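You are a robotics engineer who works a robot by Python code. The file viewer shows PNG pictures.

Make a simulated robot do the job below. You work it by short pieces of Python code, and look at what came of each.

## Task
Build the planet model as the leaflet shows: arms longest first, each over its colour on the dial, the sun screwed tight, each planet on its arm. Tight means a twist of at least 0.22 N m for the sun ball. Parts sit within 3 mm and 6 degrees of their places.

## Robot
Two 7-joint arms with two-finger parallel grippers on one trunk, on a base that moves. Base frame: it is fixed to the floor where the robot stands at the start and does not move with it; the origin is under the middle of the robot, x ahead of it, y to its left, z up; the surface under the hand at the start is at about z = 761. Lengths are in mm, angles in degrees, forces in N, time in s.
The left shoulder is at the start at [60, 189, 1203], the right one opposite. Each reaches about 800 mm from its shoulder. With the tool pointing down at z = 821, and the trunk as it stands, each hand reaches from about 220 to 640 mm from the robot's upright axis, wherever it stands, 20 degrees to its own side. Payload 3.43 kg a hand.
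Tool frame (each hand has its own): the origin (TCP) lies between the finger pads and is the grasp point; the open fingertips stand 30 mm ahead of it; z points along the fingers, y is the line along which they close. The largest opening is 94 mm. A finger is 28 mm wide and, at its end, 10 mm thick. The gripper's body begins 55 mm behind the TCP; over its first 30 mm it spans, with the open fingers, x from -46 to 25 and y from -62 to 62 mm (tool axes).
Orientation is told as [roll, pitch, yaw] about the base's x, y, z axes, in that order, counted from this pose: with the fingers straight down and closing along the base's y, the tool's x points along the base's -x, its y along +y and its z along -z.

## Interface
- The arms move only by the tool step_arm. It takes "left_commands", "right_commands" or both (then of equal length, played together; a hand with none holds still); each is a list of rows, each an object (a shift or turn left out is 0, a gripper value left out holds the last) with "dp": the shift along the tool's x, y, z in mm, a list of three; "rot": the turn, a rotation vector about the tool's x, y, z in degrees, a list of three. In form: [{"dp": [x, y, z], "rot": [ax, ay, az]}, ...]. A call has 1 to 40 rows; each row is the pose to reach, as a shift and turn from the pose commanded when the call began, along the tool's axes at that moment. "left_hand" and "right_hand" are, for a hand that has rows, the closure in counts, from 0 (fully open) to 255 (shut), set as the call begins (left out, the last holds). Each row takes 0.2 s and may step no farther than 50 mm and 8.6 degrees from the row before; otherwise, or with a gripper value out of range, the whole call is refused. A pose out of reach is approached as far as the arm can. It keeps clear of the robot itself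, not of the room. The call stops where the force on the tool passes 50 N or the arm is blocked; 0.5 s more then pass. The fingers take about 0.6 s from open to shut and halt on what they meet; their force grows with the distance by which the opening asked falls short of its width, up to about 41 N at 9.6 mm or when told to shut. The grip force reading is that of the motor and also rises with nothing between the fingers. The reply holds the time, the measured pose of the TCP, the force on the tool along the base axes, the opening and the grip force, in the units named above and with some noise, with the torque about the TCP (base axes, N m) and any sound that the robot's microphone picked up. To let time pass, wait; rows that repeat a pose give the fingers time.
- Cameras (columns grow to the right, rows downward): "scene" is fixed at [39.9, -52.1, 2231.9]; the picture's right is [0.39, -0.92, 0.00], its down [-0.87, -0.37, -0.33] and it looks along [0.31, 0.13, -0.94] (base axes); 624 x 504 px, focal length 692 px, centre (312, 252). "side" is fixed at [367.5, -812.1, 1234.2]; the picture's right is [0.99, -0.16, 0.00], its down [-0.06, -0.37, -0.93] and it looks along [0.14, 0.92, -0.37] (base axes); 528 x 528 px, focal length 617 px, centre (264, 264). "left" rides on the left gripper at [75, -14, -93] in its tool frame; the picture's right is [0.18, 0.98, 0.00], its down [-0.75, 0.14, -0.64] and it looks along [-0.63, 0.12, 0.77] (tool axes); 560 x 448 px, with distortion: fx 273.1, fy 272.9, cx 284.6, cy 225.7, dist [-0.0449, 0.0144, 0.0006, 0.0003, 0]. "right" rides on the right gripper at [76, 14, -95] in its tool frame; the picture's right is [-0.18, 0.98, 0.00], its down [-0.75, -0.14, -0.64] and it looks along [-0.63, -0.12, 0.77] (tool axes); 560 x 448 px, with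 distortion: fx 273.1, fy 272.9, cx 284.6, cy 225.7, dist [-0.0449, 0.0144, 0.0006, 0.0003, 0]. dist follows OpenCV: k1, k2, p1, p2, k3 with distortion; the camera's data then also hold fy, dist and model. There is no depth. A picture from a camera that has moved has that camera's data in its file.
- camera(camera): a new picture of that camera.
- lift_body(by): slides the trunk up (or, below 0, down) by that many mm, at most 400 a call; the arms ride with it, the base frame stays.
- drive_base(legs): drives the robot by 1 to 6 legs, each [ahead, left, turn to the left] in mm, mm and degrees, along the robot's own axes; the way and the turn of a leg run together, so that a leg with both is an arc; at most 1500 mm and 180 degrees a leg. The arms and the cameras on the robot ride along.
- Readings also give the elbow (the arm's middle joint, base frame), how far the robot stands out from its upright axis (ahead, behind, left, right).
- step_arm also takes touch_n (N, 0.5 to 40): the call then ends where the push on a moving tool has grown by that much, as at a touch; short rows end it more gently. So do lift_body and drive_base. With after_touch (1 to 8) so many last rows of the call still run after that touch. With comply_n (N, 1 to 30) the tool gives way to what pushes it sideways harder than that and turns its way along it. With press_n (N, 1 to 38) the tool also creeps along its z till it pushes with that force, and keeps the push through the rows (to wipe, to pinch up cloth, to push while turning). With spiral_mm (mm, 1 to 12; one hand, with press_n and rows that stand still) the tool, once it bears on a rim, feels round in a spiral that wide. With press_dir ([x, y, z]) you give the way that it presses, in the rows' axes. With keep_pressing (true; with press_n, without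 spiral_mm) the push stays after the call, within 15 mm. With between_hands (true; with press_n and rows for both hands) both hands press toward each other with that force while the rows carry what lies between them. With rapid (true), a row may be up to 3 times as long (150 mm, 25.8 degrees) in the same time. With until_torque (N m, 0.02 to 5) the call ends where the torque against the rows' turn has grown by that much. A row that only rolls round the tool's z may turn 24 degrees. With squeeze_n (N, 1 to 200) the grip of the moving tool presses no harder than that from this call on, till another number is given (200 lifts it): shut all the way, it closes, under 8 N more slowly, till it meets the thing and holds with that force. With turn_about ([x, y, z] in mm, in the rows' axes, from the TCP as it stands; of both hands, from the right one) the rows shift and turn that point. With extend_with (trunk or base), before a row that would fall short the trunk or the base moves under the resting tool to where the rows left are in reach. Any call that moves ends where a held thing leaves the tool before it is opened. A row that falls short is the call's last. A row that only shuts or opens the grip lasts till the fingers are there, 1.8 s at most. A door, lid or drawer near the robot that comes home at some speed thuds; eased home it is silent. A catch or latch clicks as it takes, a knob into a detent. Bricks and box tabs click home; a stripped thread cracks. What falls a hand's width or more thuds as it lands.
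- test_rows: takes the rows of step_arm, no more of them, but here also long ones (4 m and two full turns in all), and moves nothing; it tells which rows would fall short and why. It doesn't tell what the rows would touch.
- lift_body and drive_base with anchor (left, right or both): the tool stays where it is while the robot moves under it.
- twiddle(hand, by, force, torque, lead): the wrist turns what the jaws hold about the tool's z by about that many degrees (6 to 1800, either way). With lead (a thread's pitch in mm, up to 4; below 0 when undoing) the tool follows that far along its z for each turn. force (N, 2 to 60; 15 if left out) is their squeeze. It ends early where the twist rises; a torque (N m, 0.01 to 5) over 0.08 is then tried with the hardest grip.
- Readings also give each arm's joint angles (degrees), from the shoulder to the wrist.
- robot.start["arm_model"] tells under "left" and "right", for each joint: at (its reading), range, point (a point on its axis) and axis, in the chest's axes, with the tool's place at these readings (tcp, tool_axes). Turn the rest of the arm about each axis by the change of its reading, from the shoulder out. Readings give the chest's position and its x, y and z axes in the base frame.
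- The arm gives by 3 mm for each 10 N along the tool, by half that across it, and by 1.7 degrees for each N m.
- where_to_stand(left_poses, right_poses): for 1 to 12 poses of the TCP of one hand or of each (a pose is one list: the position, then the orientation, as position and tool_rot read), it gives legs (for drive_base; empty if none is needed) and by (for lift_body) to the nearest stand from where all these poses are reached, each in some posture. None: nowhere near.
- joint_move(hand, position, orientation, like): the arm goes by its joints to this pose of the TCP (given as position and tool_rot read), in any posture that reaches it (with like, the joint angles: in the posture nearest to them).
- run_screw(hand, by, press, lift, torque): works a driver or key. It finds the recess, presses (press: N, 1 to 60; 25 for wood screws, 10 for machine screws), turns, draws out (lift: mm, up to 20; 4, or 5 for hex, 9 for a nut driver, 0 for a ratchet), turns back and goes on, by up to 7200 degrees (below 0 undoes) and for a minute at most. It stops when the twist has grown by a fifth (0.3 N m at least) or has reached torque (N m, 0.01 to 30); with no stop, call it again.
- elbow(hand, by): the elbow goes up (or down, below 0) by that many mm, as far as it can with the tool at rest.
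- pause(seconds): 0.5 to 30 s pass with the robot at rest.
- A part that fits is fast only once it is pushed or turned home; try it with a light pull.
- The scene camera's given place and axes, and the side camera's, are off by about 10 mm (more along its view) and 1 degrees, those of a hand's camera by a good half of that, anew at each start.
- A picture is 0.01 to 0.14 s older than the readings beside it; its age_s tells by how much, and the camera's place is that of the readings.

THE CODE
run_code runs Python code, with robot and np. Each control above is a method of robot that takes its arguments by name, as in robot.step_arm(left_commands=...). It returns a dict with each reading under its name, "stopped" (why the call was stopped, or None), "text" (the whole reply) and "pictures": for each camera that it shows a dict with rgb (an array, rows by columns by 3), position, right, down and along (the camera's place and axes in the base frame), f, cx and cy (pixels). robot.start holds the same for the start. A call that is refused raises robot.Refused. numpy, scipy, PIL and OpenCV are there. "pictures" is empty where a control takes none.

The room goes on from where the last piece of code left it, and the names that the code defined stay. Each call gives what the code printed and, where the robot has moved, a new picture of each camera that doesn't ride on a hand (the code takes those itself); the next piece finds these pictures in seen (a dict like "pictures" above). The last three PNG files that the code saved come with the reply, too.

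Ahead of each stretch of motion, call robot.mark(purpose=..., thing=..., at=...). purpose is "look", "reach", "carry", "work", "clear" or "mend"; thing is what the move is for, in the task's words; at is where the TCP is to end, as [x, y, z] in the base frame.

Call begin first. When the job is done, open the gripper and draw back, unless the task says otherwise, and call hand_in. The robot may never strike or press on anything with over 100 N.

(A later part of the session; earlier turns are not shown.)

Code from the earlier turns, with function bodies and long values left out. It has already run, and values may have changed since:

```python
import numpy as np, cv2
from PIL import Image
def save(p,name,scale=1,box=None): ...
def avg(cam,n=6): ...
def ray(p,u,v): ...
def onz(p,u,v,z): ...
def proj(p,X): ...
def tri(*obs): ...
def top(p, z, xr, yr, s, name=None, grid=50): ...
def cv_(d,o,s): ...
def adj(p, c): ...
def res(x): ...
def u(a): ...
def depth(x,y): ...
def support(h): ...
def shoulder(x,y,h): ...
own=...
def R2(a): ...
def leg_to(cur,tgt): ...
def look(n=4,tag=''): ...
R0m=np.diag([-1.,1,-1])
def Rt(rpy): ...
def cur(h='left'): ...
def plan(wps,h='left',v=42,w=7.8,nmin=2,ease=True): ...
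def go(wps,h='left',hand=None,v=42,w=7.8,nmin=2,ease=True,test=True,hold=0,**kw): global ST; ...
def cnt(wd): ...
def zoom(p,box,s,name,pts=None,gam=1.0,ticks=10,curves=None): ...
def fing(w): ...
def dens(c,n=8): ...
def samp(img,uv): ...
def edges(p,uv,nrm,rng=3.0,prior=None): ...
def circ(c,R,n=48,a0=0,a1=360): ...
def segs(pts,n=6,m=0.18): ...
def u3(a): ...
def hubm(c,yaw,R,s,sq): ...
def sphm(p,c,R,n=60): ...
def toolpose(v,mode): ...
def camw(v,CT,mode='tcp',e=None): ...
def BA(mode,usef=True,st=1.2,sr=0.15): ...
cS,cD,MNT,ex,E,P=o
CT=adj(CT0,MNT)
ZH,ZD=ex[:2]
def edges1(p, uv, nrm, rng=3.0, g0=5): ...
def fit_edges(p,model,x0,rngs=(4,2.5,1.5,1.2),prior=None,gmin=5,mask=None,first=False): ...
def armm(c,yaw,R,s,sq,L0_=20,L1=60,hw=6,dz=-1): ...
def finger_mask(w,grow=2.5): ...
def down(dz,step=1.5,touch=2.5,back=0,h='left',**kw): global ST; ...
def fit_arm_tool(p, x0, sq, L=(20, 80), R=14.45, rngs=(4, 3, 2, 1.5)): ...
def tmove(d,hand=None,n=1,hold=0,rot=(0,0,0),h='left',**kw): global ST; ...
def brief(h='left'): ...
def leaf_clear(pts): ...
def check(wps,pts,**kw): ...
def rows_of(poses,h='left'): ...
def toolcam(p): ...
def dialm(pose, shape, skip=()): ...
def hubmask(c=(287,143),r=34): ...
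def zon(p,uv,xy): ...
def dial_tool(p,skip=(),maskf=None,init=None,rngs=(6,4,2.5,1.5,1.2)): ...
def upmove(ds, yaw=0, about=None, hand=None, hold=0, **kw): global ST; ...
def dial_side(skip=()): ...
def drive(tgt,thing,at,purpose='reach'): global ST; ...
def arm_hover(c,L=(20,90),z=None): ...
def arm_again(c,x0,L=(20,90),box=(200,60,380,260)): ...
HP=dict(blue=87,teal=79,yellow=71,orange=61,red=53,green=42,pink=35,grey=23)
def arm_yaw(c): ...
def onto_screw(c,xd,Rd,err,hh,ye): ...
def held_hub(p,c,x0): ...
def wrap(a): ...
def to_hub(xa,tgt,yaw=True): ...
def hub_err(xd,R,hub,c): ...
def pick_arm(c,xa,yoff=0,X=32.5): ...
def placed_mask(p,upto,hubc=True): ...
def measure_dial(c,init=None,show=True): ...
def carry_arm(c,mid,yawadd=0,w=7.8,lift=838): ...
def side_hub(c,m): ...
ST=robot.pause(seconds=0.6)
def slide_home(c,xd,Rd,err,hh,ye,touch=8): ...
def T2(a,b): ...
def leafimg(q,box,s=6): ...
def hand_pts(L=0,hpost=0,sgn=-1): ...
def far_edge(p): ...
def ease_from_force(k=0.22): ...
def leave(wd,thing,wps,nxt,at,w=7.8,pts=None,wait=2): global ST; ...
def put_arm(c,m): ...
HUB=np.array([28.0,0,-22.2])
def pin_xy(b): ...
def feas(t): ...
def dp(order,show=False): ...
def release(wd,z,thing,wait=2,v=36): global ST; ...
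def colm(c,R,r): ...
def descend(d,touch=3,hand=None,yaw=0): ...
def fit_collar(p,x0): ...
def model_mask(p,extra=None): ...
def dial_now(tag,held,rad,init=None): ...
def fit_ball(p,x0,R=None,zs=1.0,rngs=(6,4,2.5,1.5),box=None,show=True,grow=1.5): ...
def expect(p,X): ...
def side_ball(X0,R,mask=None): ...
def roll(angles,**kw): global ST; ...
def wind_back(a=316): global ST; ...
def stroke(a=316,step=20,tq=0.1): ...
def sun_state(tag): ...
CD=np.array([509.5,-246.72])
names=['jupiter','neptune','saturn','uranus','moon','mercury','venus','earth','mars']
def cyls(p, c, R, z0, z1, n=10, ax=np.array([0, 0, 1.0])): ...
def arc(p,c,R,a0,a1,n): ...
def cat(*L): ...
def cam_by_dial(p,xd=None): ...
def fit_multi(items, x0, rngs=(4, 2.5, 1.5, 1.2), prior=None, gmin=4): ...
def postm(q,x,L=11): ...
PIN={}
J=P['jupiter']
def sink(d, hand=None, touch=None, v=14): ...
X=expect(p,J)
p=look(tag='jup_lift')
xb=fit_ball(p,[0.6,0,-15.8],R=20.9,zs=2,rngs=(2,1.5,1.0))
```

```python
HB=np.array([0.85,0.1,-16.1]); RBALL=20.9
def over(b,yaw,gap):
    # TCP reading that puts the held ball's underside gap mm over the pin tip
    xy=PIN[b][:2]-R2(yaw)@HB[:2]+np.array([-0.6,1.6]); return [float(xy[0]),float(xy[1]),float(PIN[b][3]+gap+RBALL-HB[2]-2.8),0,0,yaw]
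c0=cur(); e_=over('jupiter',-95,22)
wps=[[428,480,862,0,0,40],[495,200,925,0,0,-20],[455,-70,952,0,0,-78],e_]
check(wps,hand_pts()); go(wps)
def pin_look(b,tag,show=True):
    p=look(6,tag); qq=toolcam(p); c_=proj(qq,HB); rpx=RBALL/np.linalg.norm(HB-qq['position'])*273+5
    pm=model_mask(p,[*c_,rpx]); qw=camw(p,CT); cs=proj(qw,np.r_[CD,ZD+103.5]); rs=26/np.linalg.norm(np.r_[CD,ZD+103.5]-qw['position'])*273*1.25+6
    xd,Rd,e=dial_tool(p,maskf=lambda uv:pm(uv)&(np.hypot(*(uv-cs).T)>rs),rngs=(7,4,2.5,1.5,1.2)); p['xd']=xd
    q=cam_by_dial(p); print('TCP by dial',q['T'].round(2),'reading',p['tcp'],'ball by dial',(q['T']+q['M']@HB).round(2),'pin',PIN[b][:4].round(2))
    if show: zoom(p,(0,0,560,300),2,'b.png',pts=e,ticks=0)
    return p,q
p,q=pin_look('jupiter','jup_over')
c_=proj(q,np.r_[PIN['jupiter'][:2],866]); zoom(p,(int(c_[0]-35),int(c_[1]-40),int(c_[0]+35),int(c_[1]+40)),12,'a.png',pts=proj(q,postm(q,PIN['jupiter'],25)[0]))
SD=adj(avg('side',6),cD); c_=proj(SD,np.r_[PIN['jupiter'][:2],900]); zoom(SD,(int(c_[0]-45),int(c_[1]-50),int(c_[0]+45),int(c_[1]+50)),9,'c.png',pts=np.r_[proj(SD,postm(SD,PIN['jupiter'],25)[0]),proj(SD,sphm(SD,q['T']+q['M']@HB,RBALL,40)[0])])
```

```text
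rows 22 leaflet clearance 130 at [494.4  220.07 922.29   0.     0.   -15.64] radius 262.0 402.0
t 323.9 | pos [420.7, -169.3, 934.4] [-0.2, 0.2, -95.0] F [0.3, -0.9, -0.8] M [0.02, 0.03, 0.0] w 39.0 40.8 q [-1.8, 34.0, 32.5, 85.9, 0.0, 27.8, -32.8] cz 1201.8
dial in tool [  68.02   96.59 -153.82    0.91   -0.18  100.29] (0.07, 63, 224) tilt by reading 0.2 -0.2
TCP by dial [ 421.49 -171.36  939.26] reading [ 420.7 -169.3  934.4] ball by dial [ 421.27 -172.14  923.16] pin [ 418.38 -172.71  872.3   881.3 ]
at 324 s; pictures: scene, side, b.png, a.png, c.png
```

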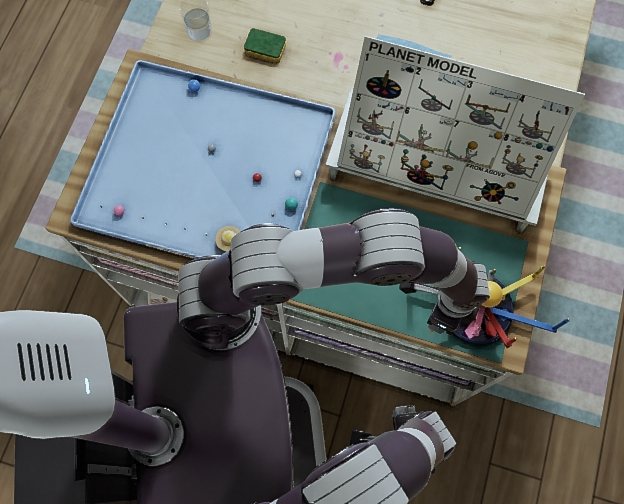

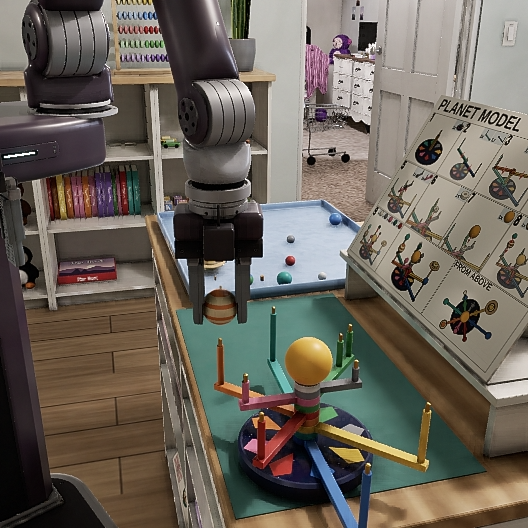

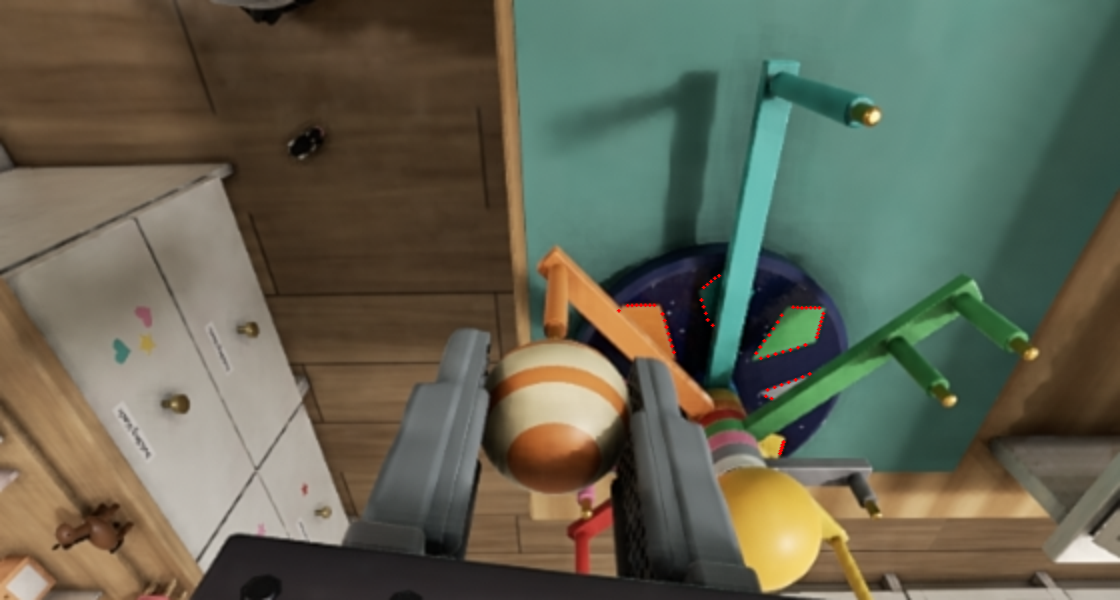

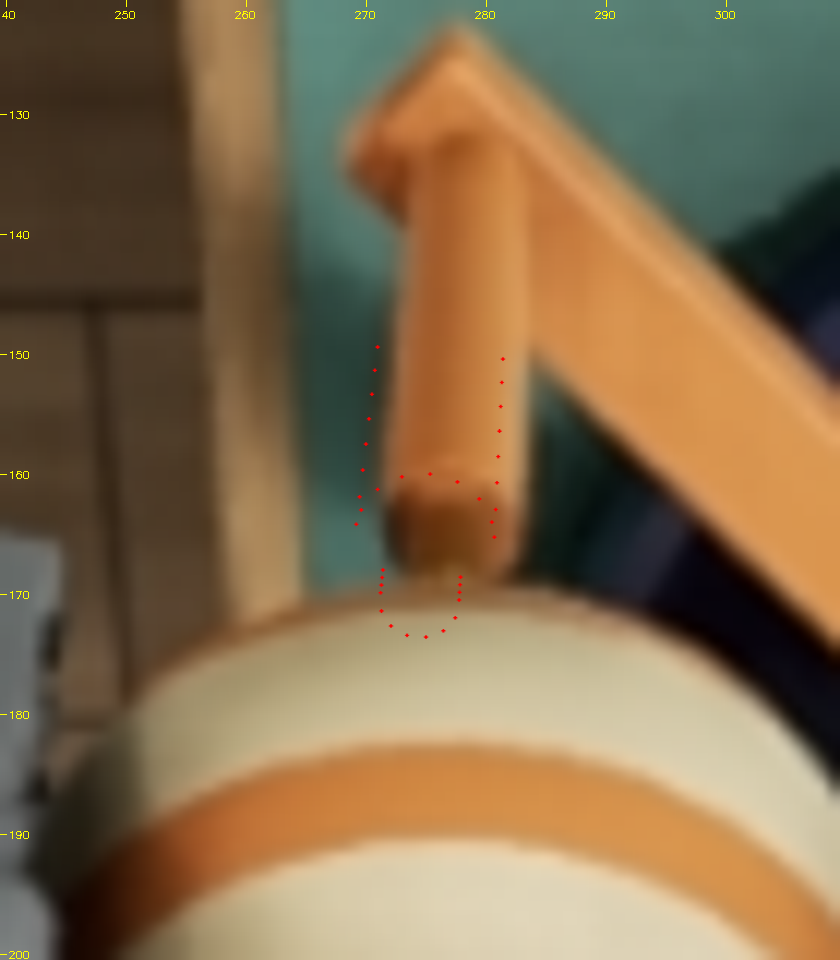

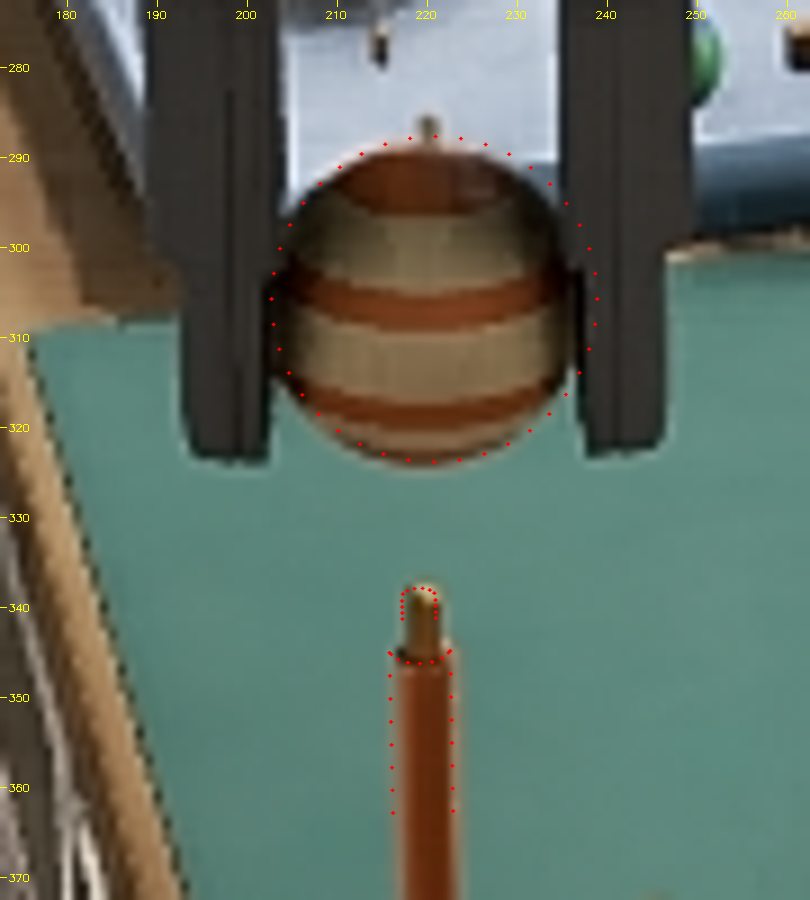

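```python
def side_finger_mask(d,T,Rw,w,grow=1):
    im=np.zeros(d['rgb'].shape[:2],np.uint8)
    for s in(-1,1):
        for (a,t0,t1,z0,z1) in [(14,0,11,10,-30.5),(15,0,17,60,-8)]:
            pts=np.array([[sx*a,s*(w/2+0.5+t),z] for sx in(-1,1) for t in(t0,t1) for z in(z0,z1)])
            cv2.fillConvexPoly(im,cv2.convexHull(np.round(proj(d,T+pts@Rw.T)).astype(np.int32)),1)
    im=cv2.dilate(im,np.ones((2*grow+1,)*2,np.uint8))
    return lambda uv: im[np.clip(np.round(uv[:,1]).astype(int),0,527),np.clip(np.round(uv[:,0]).astype(int),0,527)]==0
def tip_outline(q,c,r,n=7):
    # outline of the coned pin end against what lies behind it
    return arc(q,c+[0,0,-0.9],r*0.97,115,245,n)
def rel(b,p,SD,d0=None,L=22,show=True,side=True,zsig=1.5,rngs=(4,2.5,1.5,1.2),ball_side=None):
    # unknowns: pin shoulder in the side camera's world (3), shoulder minus ball centre (3, base axes), pin length, ball radius as the side camera sees it
    qq=toolcam(p); Rw=Rt(p['rot'])@R0m; ax=Rw.T@[0,0,1.]; Pn=PIN[b]; R,r=Pn[4:6]
    Bw=p['tcp']+[0.6,-1.6,2.8]+Rw@HB; dr=Pn[:3]-Bw; x0=np.r_[Pn[:3],dr if d0 is None else d0,Pn[3]-Pn[2],RBALL]
    fm=finger_mask(p['w'],1.5); cb=proj(qq,HB); rpx=RBALL/np.linalg.norm(HB-qq['position'])*273+2.0
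    hm=lambda uv:fm(uv)&(np.hypot(*(uv-cb).T)>rpx)
    def mh(x):
        c=HB+Rw.T@x[3:6]; return cat(cyls(qq,c,R,-L,-0.5,12,ax),arc(qq,c,R,-65,65,9),cyls(qq,c,r,x[6]*0.72,x[6]-1.6,2,ax),tip_outline(qq,c+ax*x[6],r))
    def ms(x): return cat(cyls(SD,x[:3],R,-L,-0.5,12),arc(SD,x[:3],R,-50,50,4),cyls(SD,x[:3],r,3.5,x[6]-1.8,4),tip_outline(SD,x[:3]+[0,0,x[6]],r,5))
    def mb(x): return (ball_side or (lambda SD,c,R_:sphm(SD,c,R_,70)))(SD,x[:3]-x[3:6],x[7])
    T=x0[:3]-x0[3:6]-Rw@HB; sm=side_finger_mask(SD,T,Rw,p['w']); cs=proj(SD,x0[:3]-x0[3:6]); rs=RBALL/np.linalg.norm(Bw-SD['position'])*617+1.5
    items=[(qq,mh,hm)]
    if side: items+=[(SD,ms,lambda uv:sm(uv)&(np.hypot(*(uv-cs).T)>rs)),(SD,mb,sm)]
    pr=lambda x:[(x[0]-Pn[0])/1.5,(x[1]-Pn[1])/.8,(x[2]-Pn[2])/1.,(x[5]-dr[2])/zsig,(x[6]-x0[6])/.5,(x[7]-RBALL)/.3]
    x,es,inf=fit_multi(items,x0,rngs=rngs,prior=pr)
    dt=Rw.T@x[3:6]; lat=dt-ax*(dt@ax)
    print('pin',x[:3].round(2),'len %.2f Rside %.2f'%tuple(x[6:]),inf,'| offset base',x[3:6].round(2),'(by reading',dr.round(1),') tool',lat[:2].round(2),'gap to tip %.1f'%(-x[5]-x[6]-RBALL))
    if show:
        c_=proj(qq,HB+dt+ax*-2); i1=zoom(p,(int(c_[0]-25),int(c_[1]-30),int(c_[0]-25)+50,int(c_[1]-30)+75),12,None,pts=es[0],curves=[proj(qq,circ(HB+dt,R,30,0,372)[0])])
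        c_=proj(SD,x[:3]); hh=int(min(80,(-x[5]+RBALL)*0.85+6))
        i2=zoom(SD,(int(c_[0]-30),int(c_[1]-hh),int(c_[0]-30)+60,int(c_[1]-hh)+100),9,None,pts=np.concatenate(es[1:]) if side else None)
        Image.fromarray(np.hstack([i1,i2])).save('a.png')
    return x,lat
x,lat=rel('jupiter',p,SD)
```

```text
pin [ 418.97 -172.81  871.71] len 7.91 Rside 20.55 (0.34, 90, 123) | offset base [ -0.72  -0.58 -50.54] (by reading [ -2.9  -1.  -48.8] ) tool [ 0.64 -0.67] gap to tip 21.7
at 324 s; pictures: a.png
```

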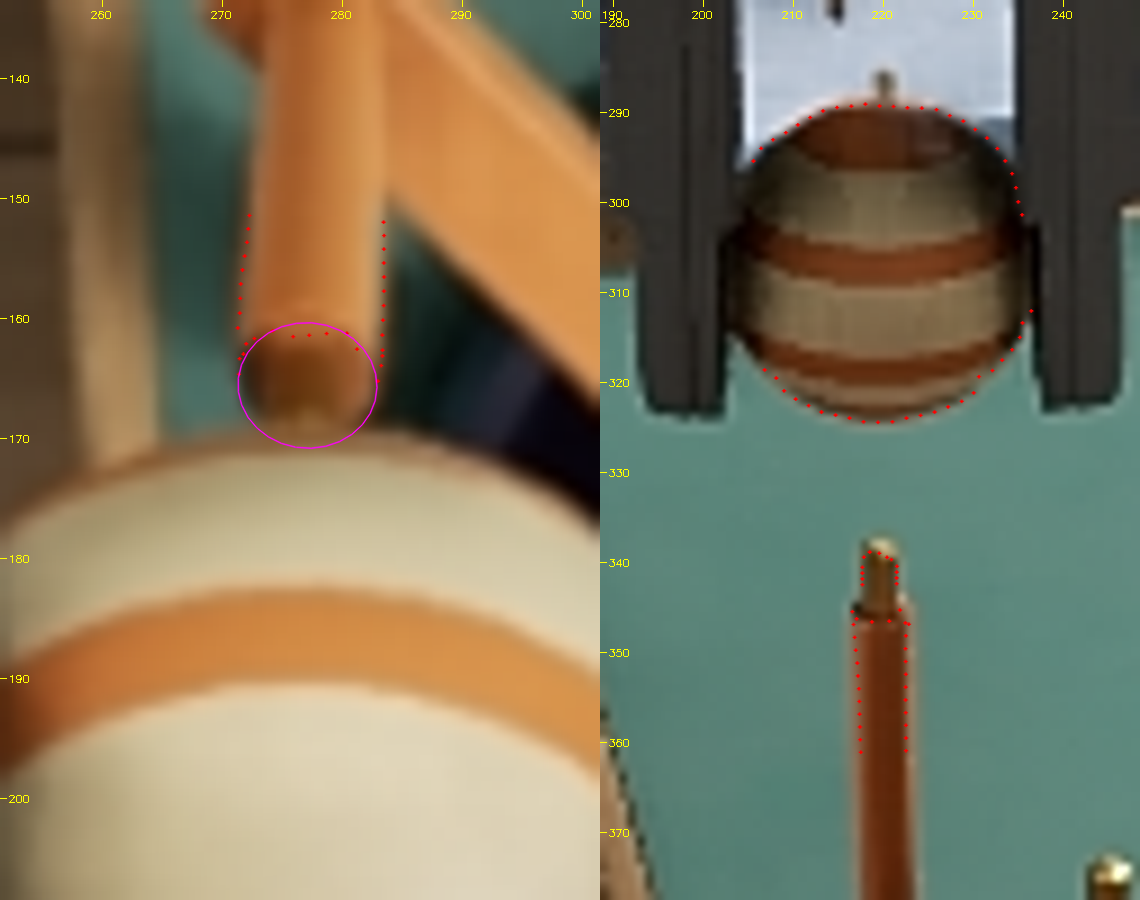

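```python
HPOST=dict(blue=78.5,teal=69.5,yellow=60.5,orange=51.5,red=42.5,green=33.5,pink=24.5,grey=15.5)
def barm(qq,c,Rw,b,g,Lb=24,th=7.):
    # outline edges of the arm's end; c = post shoulder (tool-up frame); g = left, right, end offsets
    col=own[b]; a=arm_yaw(col); e1=Rw.T@np.r_[u(a),0]; e2=Rw.T@np.r_[u(a+90),0]; ez=Rw.T@[0,0,1.]
    H=HPOST[col]-(PIN['earth'][2]-PIN['moon'][2] if b=='moon' else 0); o=c-ez*H; cam=qq['position']; L=[]
    for nrm,off,tan,ts in((e2,g[0],e1,np.linspace(g[2]-Lb,g[2]-1.5,14)),(-e2,g[1],e1,np.linspace(g[2]-Lb,g[2]-1.5,14)),(e1,g[2],e2,np.linspace(-g[1]+1.2,g[0]-1.2,7))):
        q0=o+nrm*off; 
        if (cam-q0)@nrm>0: q0=q0-ez*th
        A=q0+ts[:,None]*tan; L.append((A,A+0.1*tan))
    return cat(*L)
def post_mask(qq,c,ax,R,H,grow=2):
    im=np.zeros((448,560),np.uint8); pts=np.r_[circ(c,R,16)[0],circ(c-ax*H,R,16)[0]]
    cv2.fillConvexPoly(im,cv2.convexHull(np.round(proj(qq,pts)).astype(np.int32)),1); im=cv2.dilate(im,np.ones((2*grow+1,)*2,np.uint8))
    return lambda uv: im[np.clip(np.round(uv[:,1]).astype(int),0,447),np.clip(np.round(uv[:,0]).astype(int),0,559)]==0
def held_mask(p,qq):
    fm=finger_mask(p['w'],1.5); cb=proj(qq,HB); rpx=RHIDE/np.linalg.norm(HB-qq['position'])*273+2.0
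    return lambda uv:fm(uv)&(np.hypot(*(uv-cb).T)>rpx)
def learn_bar(b,p,dt,g0=(5,5,6),name='b.png'):
    qq=toolcam(p); Rw=Rt(p['rot'])@R0m; c=HB+dt; hm=held_mask(p,qq); pm=post_mask(qq,c,Rw.T@[0,0,1.],4,HPOST[own[b]])
    g,es,inf=fit_multi([(qq,lambda g:barm(qq,c,Rw,b,g),lambda uv:hm(uv)&pm(uv))],g0,rngs=(4,2.5,1.5),prior=lambda g:(np.array(g)-g0)/3)
    print('bar',g.round(2),inf); c_=proj(qq,c-[0,0,HPOST[own[b]]*.7])
    zoom(p,(int(c_[0]-40),int(c_[1]-35),int(c_[0]-40)+80,int(c_[1]-35)+70),11,name,pts=es[0],curves=[np.array([a,a+.2]) for a in proj(qq,barm(qq,c,Rw,b,g)[0])]); return g
RHIDE=RBALL
Rw=Rt(p['rot'])@R0m; dt1=Rw.T@x[3:6]+[0.4,0,0]; print(dt1)
GB=learn_bar('jupiter',p,dt1)
```

```text
[  1.22  -0.49 -50.54]
bar [4.55 7.31 6.52] (0.04, 23, 25)
at 324 s; pictures: b.png
```

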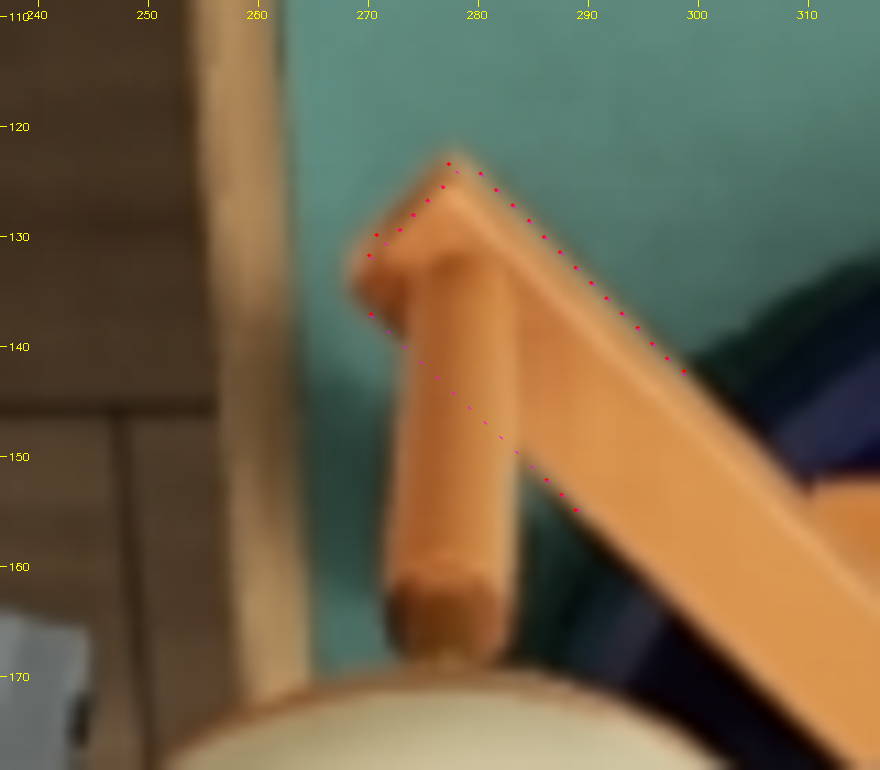

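```python
print('ZH',ZH,'HUB',HUB,'HP',HP)
def bar_full(q,pn,col,zt,th=7.,ov=6.,L0=30,L1=None):
    a=np.arctan2(*(pn[:2]-CD)[::-1]); e1=np.r_[np.cos(a),np.sin(a),0]; e2=np.r_[-np.sin(a),np.cos(a),0]; o=np.r_[pn[:2],zt]; L=[]
    for nrm,off,tan,ts in((e2,6,e1,np.linspace(-L0,ov-1,14)),(-e2,6,e1,np.linspace(-L0,ov-1,14)),(e1,ov,e2,np.linspace(-5,5,5))):
        q0=o+nrm*off
        for dz in((0,th) if (q['position']-q0)@nrm>0 else (0,)):
            A=q0-[0,0,dz]+ts[:,None]*tan; L.append((A,A+0.1*tan))
    return cat(*L)
pts=[]
for b,k in(('jupiter',3),('saturn',2),('mars',4),('venus',6),('mercury',7)):
    xx,es,inf=fit_multi([(SD,lambda x:bar_full(SD,PIN[b],own[b],x[0],x[1],x[2]),None)],[783.7+9*k+7,7,6],rngs=(4,3,2,1.5),prior=lambda x:[(x[1]-7)/1,(x[2]-6)/1])
    print(b,k,xx.round(2),inf); pts.append(proj(SD,bar_full(SD,PIN[b],own[b],*xx)[0]))
zoom(SD,(200,320,450,490),4.4,'a.png',pts=np.concatenate(pts))
```

```text
ZH 773.4266067913079 HUB [ 28.    0.  -22.2] HP {'blue': 87, 'teal': 79, 'yellow': 71, 'orange': 61, 'red': 53, 'green': 42, 'pink': 35, 'grey': 23}
jupiter 3 [818.91   7.21   5.29] (0.09, 41, 47)
saturn 2 [809.77   7.26   7.16] (0.14, 45, 52)
mars 4 [826.63   7.4    5.42] (0.13, 43, 51)
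venus 6 [844.96   7.4    7.45] (0.24, 40, 52)
mercury 7 [853.97   7.27   7.06] (0.15, 42, 47)
at 324 s; pictures: a.png
```

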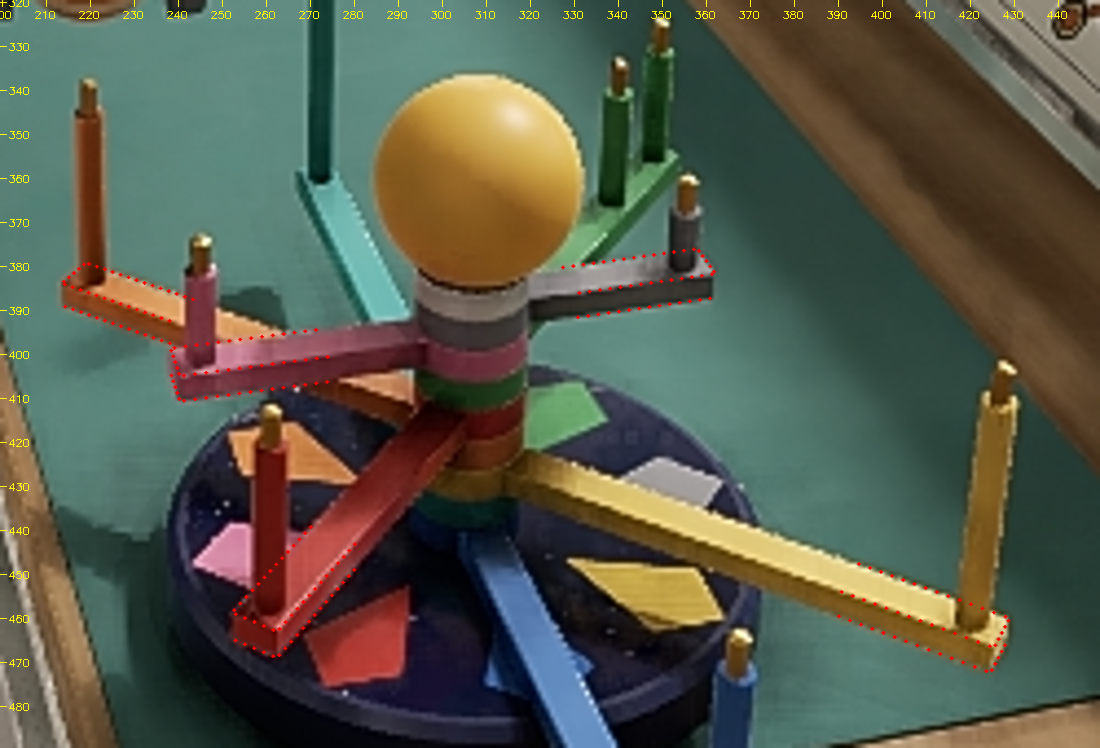

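```python
for k,c in enumerate(['blue','teal','yellow','orange','red','green','pink','grey']): HPOST[c]=80.7-9*k
for b in names: PIN[b][2:4]=[872,881.6]
PIN['moon'][2:4]=[868,877]; PIN['jupiter'][:2]=[418.97,-172.8]
dt1=np.array([0.88,-0.49,-50.54]); GB=learn_bar('jupiter',p,dt1,g0=(6,6,7),name=None)
def track(b,p,SD,dt0,g,zsig=1.0,side=True,ball_side=None,rngs=(3,2,1.3,1.1),L=22):
    # offset of the post shoulder from the held ball's centre, by the arm's end (hand camera) and ball against post (side camera)
    qq=toolcam(p); Rw=Rt(p['rot'])@R0m; ax=Rw.T@[0,0,1.]; Pn=PIN[b]; R,r=Pn[4:6]; H=HPOST[own[b]]-(PIN['earth'][2]-PIN['moon'][2] if b=='moon' else 0)
    x0=np.r_[Pn[:3],Rw@dt0,Pn[3]-Pn[2],RBALL]; hm=held_mask(p,qq); pm=post_mask(qq,HB+dt0,ax,R,H)
    cc=lambda x:HB+Rw.T@x[3:6]
    items=[(qq,lambda x:barm(qq,cc(x),Rw,b,g),lambda uv:hm(uv)&pm(uv)),(qq,lambda x:cyls(qq,cc(x),R,-min(H-3,40),-0.5,16,ax),hm)]
    def ms(x): return cat(cyls(SD,x[:3],R,-min(L,H-2),-0.5,12),arc(SD,x[:3],R,-50,50,4))
    def mb(x): return (ball_side or (lambda SD,c,R_:sphm(SD,c,R_,70)))(SD,x[:3]-x[3:6],x[7])
    T=x0[:3]-x0[3:6]-Rw@HB; sm=side_finger_mask(SD,T,Rw,p['w']); cs=proj(SD,x0[:3]-x0[3:6]); rs=RBALL/np.linalg.norm(T-SD['position'])*617+1.5
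    cp=proj(SD,x0[:3]+[0,0,5])
    if side: items+=[(SD,ms,lambda uv:sm(uv)&(np.hypot(*(uv-cs).T)>rs)),(SD,mb,lambda uv:sm(uv)&~((abs(uv[:,0]-cp[0])<5)&(uv[:,1]>cs[1])))]
    pr=lambda x:[(x[0]-Pn[0])/.7,(x[1]-Pn[1])/.3,(x[2]-Pn[2])/.3,(x[5]-x0[5])/zsig,(x[6]-x0[6])/.5,(x[7]-RBALL)/.3]
    x,es,inf=fit_multi(items,x0,rngs=rngs,prior=pr); dt=Rw.T@x[3:6]; lat=dt-ax*(dt@ax)
    print('pin',x[:3].round(2),'Rside %.2f'%x[7],inf,'| offset base',x[3:6].round(2),'tool',lat[:2].round(2),'gap to tip %.1f'%(-x[5]-x[6]-RBALL))
    c_=proj(qq,HB+dt-ax*H*.6); i1=zoom(p,(int(c_[0]-30),int(c_[1]-30),int(c_[0]-30)+60,int(c_[1]-30)+90),10,None,pts=np.concatenate(es[:2]))
    c_=proj(SD,x[:3]); i2=zoom(SD,(int(c_[0]-30),int(c_[1]-60),int(c_[0]-30)+60,int(c_[1]-60)+100),9,None,pts=np.concatenate(es[2:]) if side else None)
    Image.fromarray(np.hstack([i1,i2])).save('a.png'); return x,lat,dt
PIN['jupiter'][2]=871.7
sink([0.7*.8,-0.65*.8,-16.5],v=9)
z1=p['tcp'][2]; p=look(6,'jup_near'); SD=adj(avg('side',6),cD)
x,lat,dt=track('jupiter',p,SD,np.array([0.2,0,dt1[2]+z1-p['tcp'][2]]),GB)
```

```text
bar [5.45 6.47 7.23] (0.03, 25, 25)
t 324.8 | pos [420.9, -170.4, 919.2] [-0.2, 0.3, -95.0] F [-0.5, -0.3, 0.1] M [0.01, -0.03, -0.02] w 39.0 41.2 q [-1.8, 36.3, 33.1, 84.7, 0.0, 26.2, -32.8] cz 1201.8
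pin [ 419.17 -172.83  871.62] Rside 20.94 (0.2, 93, 112) | offset base [ -0.76  -0.84 -35.02] tool [ 0.9  -0.68] gap to tip 4.2
at 325 s; pictures: scene, side, a.png
```

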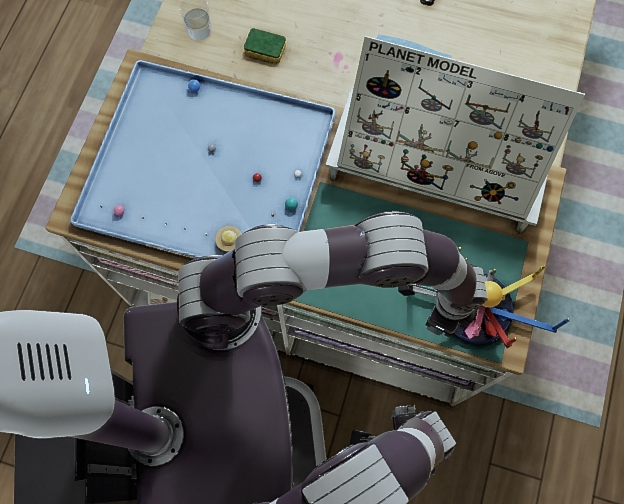

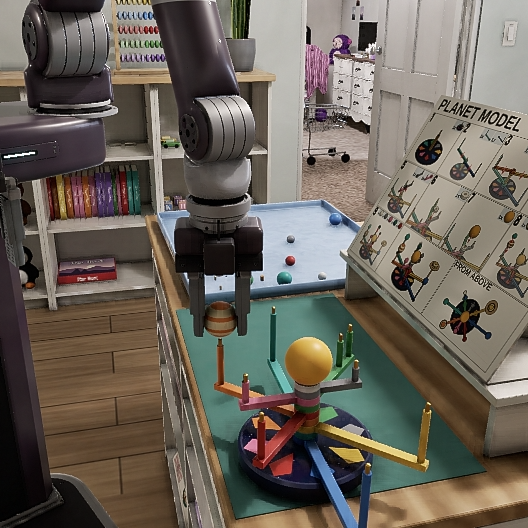

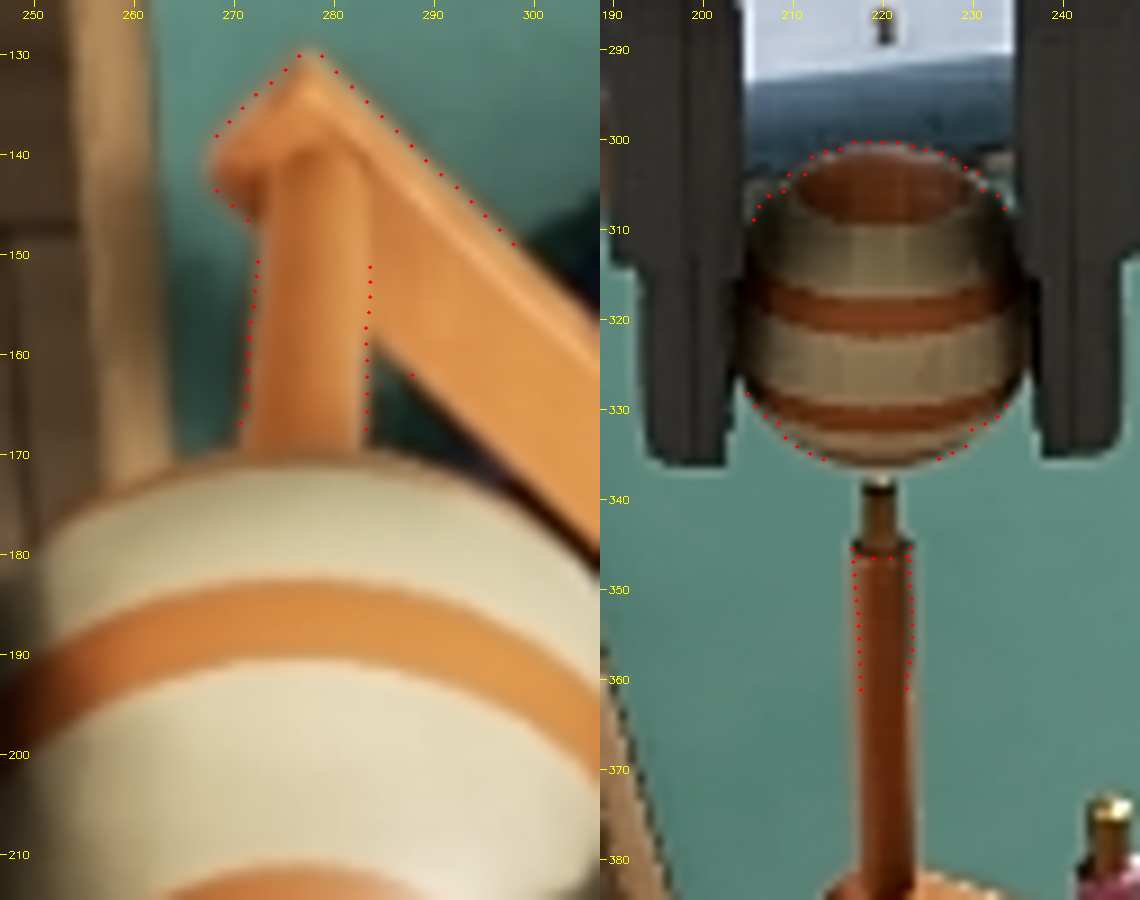

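```python
def put(lat,D,gain=0.9,touch=3,first=2.0):
    zs=[first*0.5,first]+list(np.arange(first+1.6,D,1.6))+[D]
    return upmove([[lat[0]*gain,lat[1]*gain,-z] for z in zs],touch_n=touch)
def again(b,tag,dt,**kw):
    global p,SD
    z1=p['tcp'][2]; p=look(6,tag); SD=adj(avg('side',6),cD)
    return track(b,p,SD,np.array([dt[0]*0.3,dt[1]*0.3,dt[2]+z1-p['tcp'][2]]),GB,**kw)
put(lat,15.5)
x,lat,dt=again('jupiter','jup_on',dt)
```

```text
t 326.6 | pos [419.0, -170.3, 912.5] [-0.1, 0.3, -95.0] F [0.4, 0.0, -0.1] M [0.0, 0.0, 0.01] w 39.0 40.8 q [-2.0, 37.3, 33.3, 84.1, -0.1, 25.6, -32.4] cz 1201.8
  >> ["stopped in row 6 (left hand): the force on the tool changed by as much as was asked; the commanded pose now lies on the row's line, as far along as the tool got"]
pin [ 419.19 -172.82  871.62] Rside 20.32 (0.19, 100, 111) | offset base [  0.09   0.44 -28.06] tool [-0.45  0.05] gap to tip -2.7
at 327 s; pictures: scene, side, a.png
```

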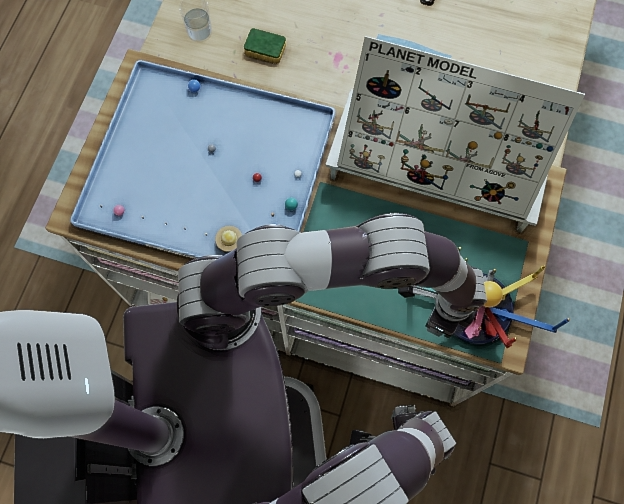

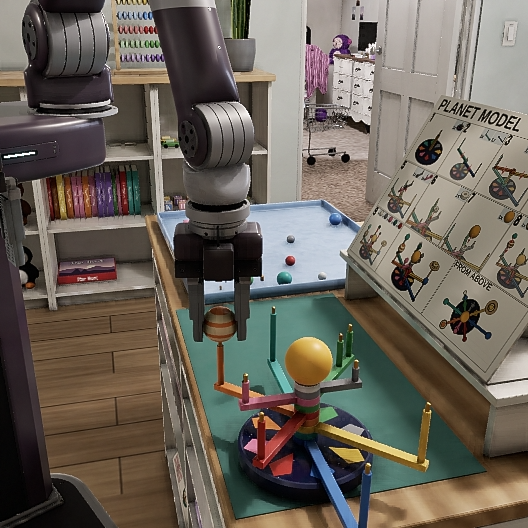

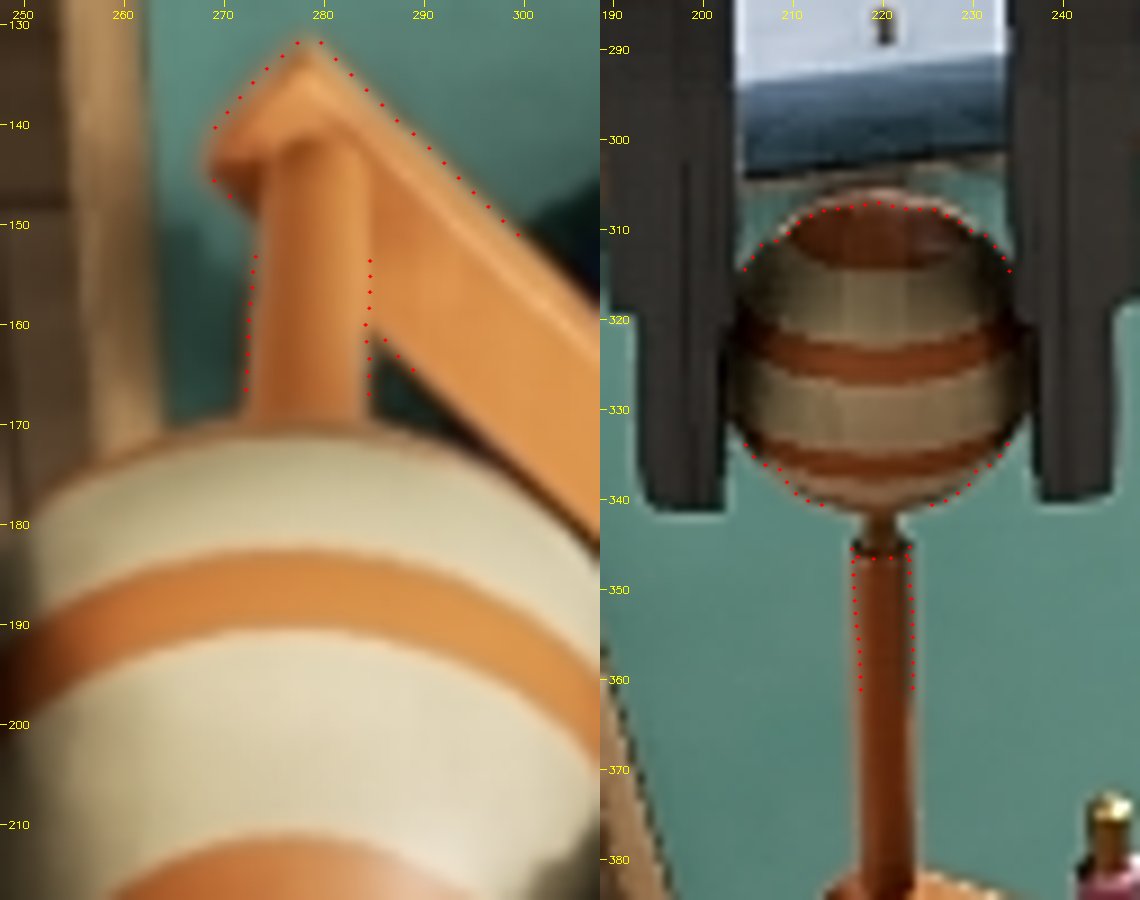

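```python
robot.mark(purpose='work',thing='Jupiter',at=[419.,-170.5,905.5])
upmove([[-0.15,0,0]]*8,press_n=6)
print([l for l in ST['text'].split('\n') if 'mean' in l and 'left' in l])
x,lat,dt=again('jupiter','jup_press',dt); d,xx=dial_side()
```

```text
t 328.4 | pos [420.3, -170.0, 904.4] [0.1, 0.3, -95.0] F [0.9, 1.8, 5.6] M [0.04, -0.05, 0.0] w 39.0 41.1 q [-2.1, 38.5, 33.6, 83.3, -0.6, 24.7, -31.8] cz 1200.8
['left_mean force: [1.53, 1.27, 2.97]']
pin [ 419.12 -172.8   871.66] Rside 20.43 (0.13, 82, 95) | offset base [  0.19   0.28 -19.68] tool [-0.29  0.16] gap to tip -11.1
dial by side cam [ 509.53 -246.75    5.35] (0.14, 159, 224)
at 328 s; pictures: scene, side, a.png
```

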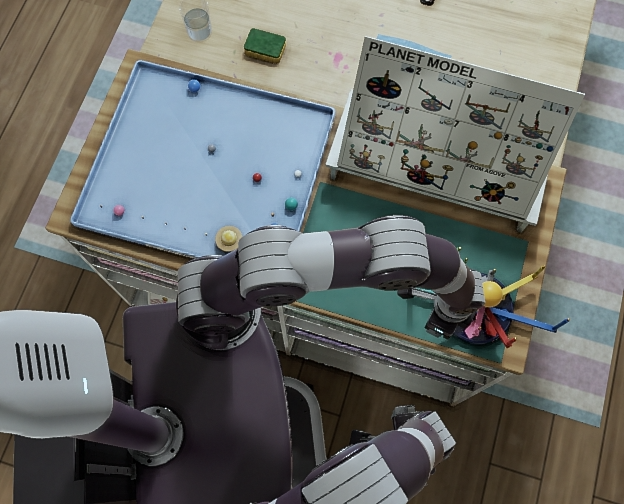

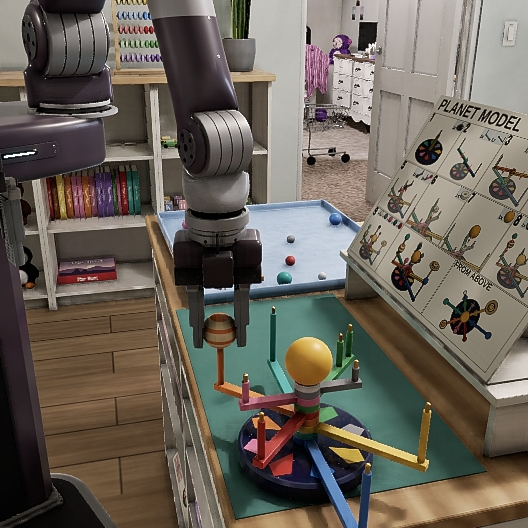

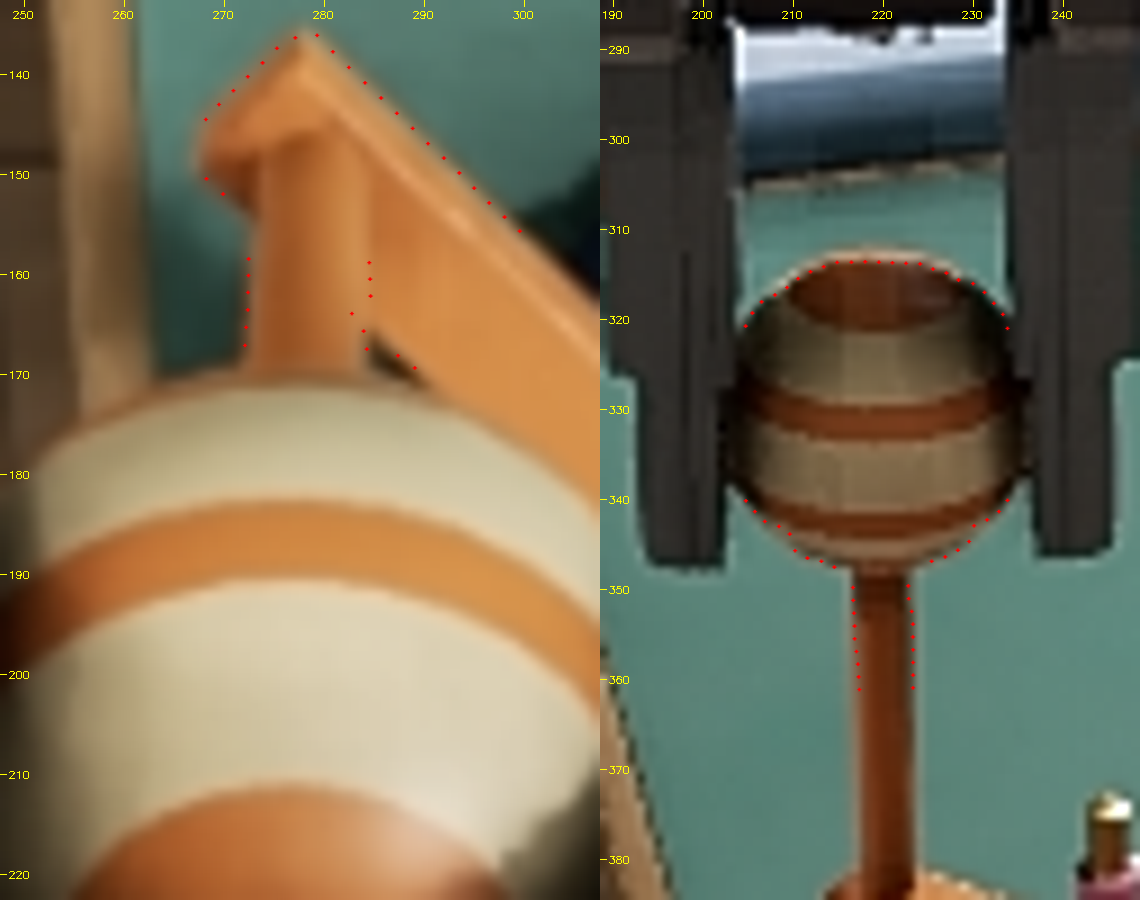

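```python
def meanF(): return [l for l in ST['text'].split('\n') if l.startswith('left_mean')]
upmove([[0,0,-0.6],[0,0,-1.2]],hold=2); print(meanF())
x,lat,dt=again('jupiter','jup_press2',dt); d,xx=dial_side()
```

```text
t 329.3 | pos [420.2, -170.0, 904.4] [0.1, 0.3, -95.0] F [1.1, 2.1, 7.4] M [0.05, -0.05, 0.02] w 39.0 40.8 q [-2.1, 38.6, 33.6, 83.3, -0.6, 24.7, -31.8] cz 1200.9
['left_mean force: [1.43, 2.13, 7.6]']
pin [ 419.09 -172.79  871.68] Rside 20.43 (0.12, 86, 95) | offset base [  0.19   0.31 -19.66] tool [-0.33  0.16] gap to tip -11.1
dial by side cam [ 509.52 -246.77    5.36] (0.14, 159, 224)
at 329 s; pictures: scene, side, a.png
```

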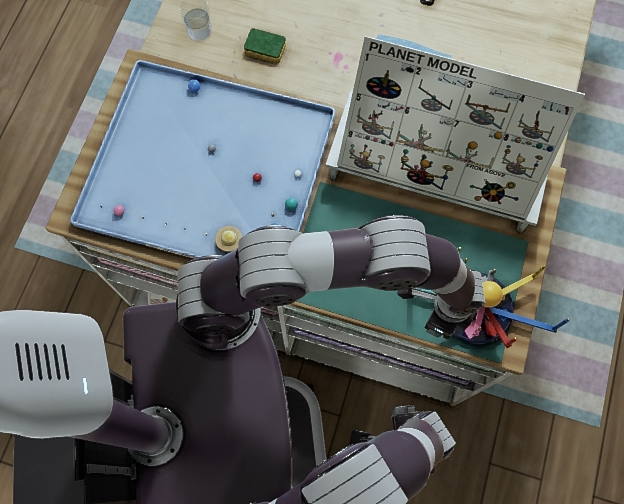

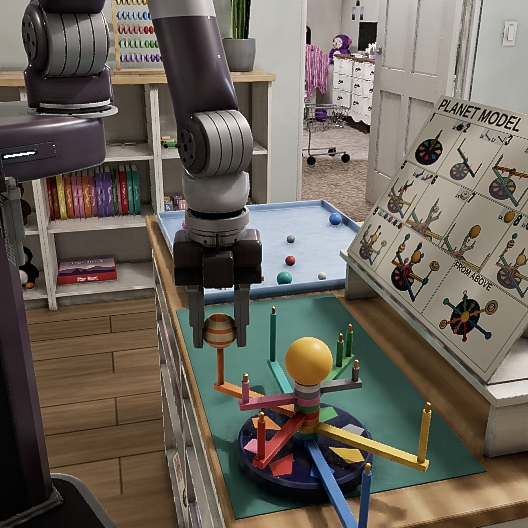

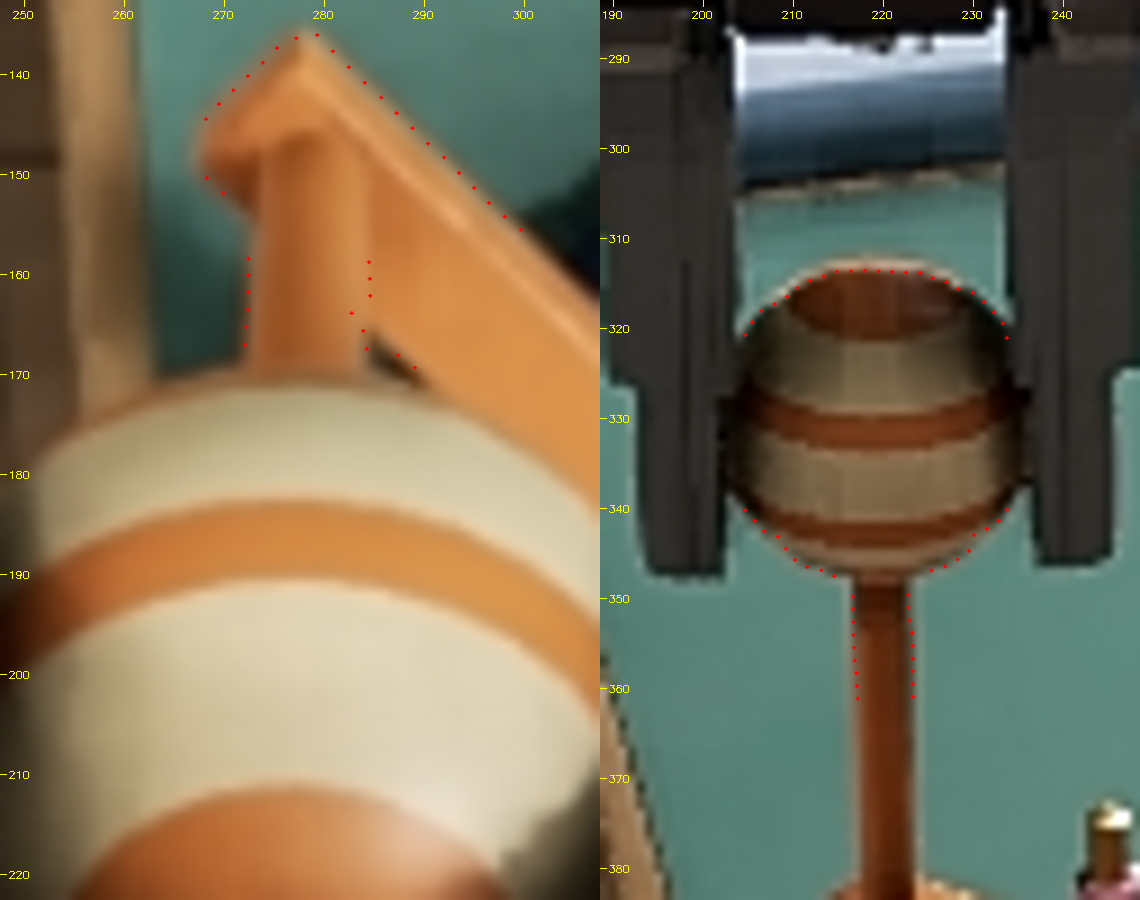

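```python
es_=ease_from_force(0.12)
upmove([es_+[0,0,1.8],es_+[0,0,3.2]],hold=2); print(meanF())
x,lat,dt=again('jupiter','jup_pull',dt)
```

```text
t 330.2 | pos [420.3, -170.0, 904.4] [0.0, 0.3, -95.0] F [2.5, 0.8, 0.0] M [0.06, -0.07, -0.02] w 39.0 41.3 q [-2.1, 38.4, 33.6, 83.5, -0.6, 24.7, -31.9] cz 1200.9
['left_mean force: [2.22, 1.01, 0.37]']
pin [ 419.08 -172.79  871.69] Rside 20.41 (0.13, 84, 94) | offset base [  0.14   0.33 -19.68] tool [-0.34  0.11] gap to tip -11.1
at 330 s; pictures: scene, side, a.png
```

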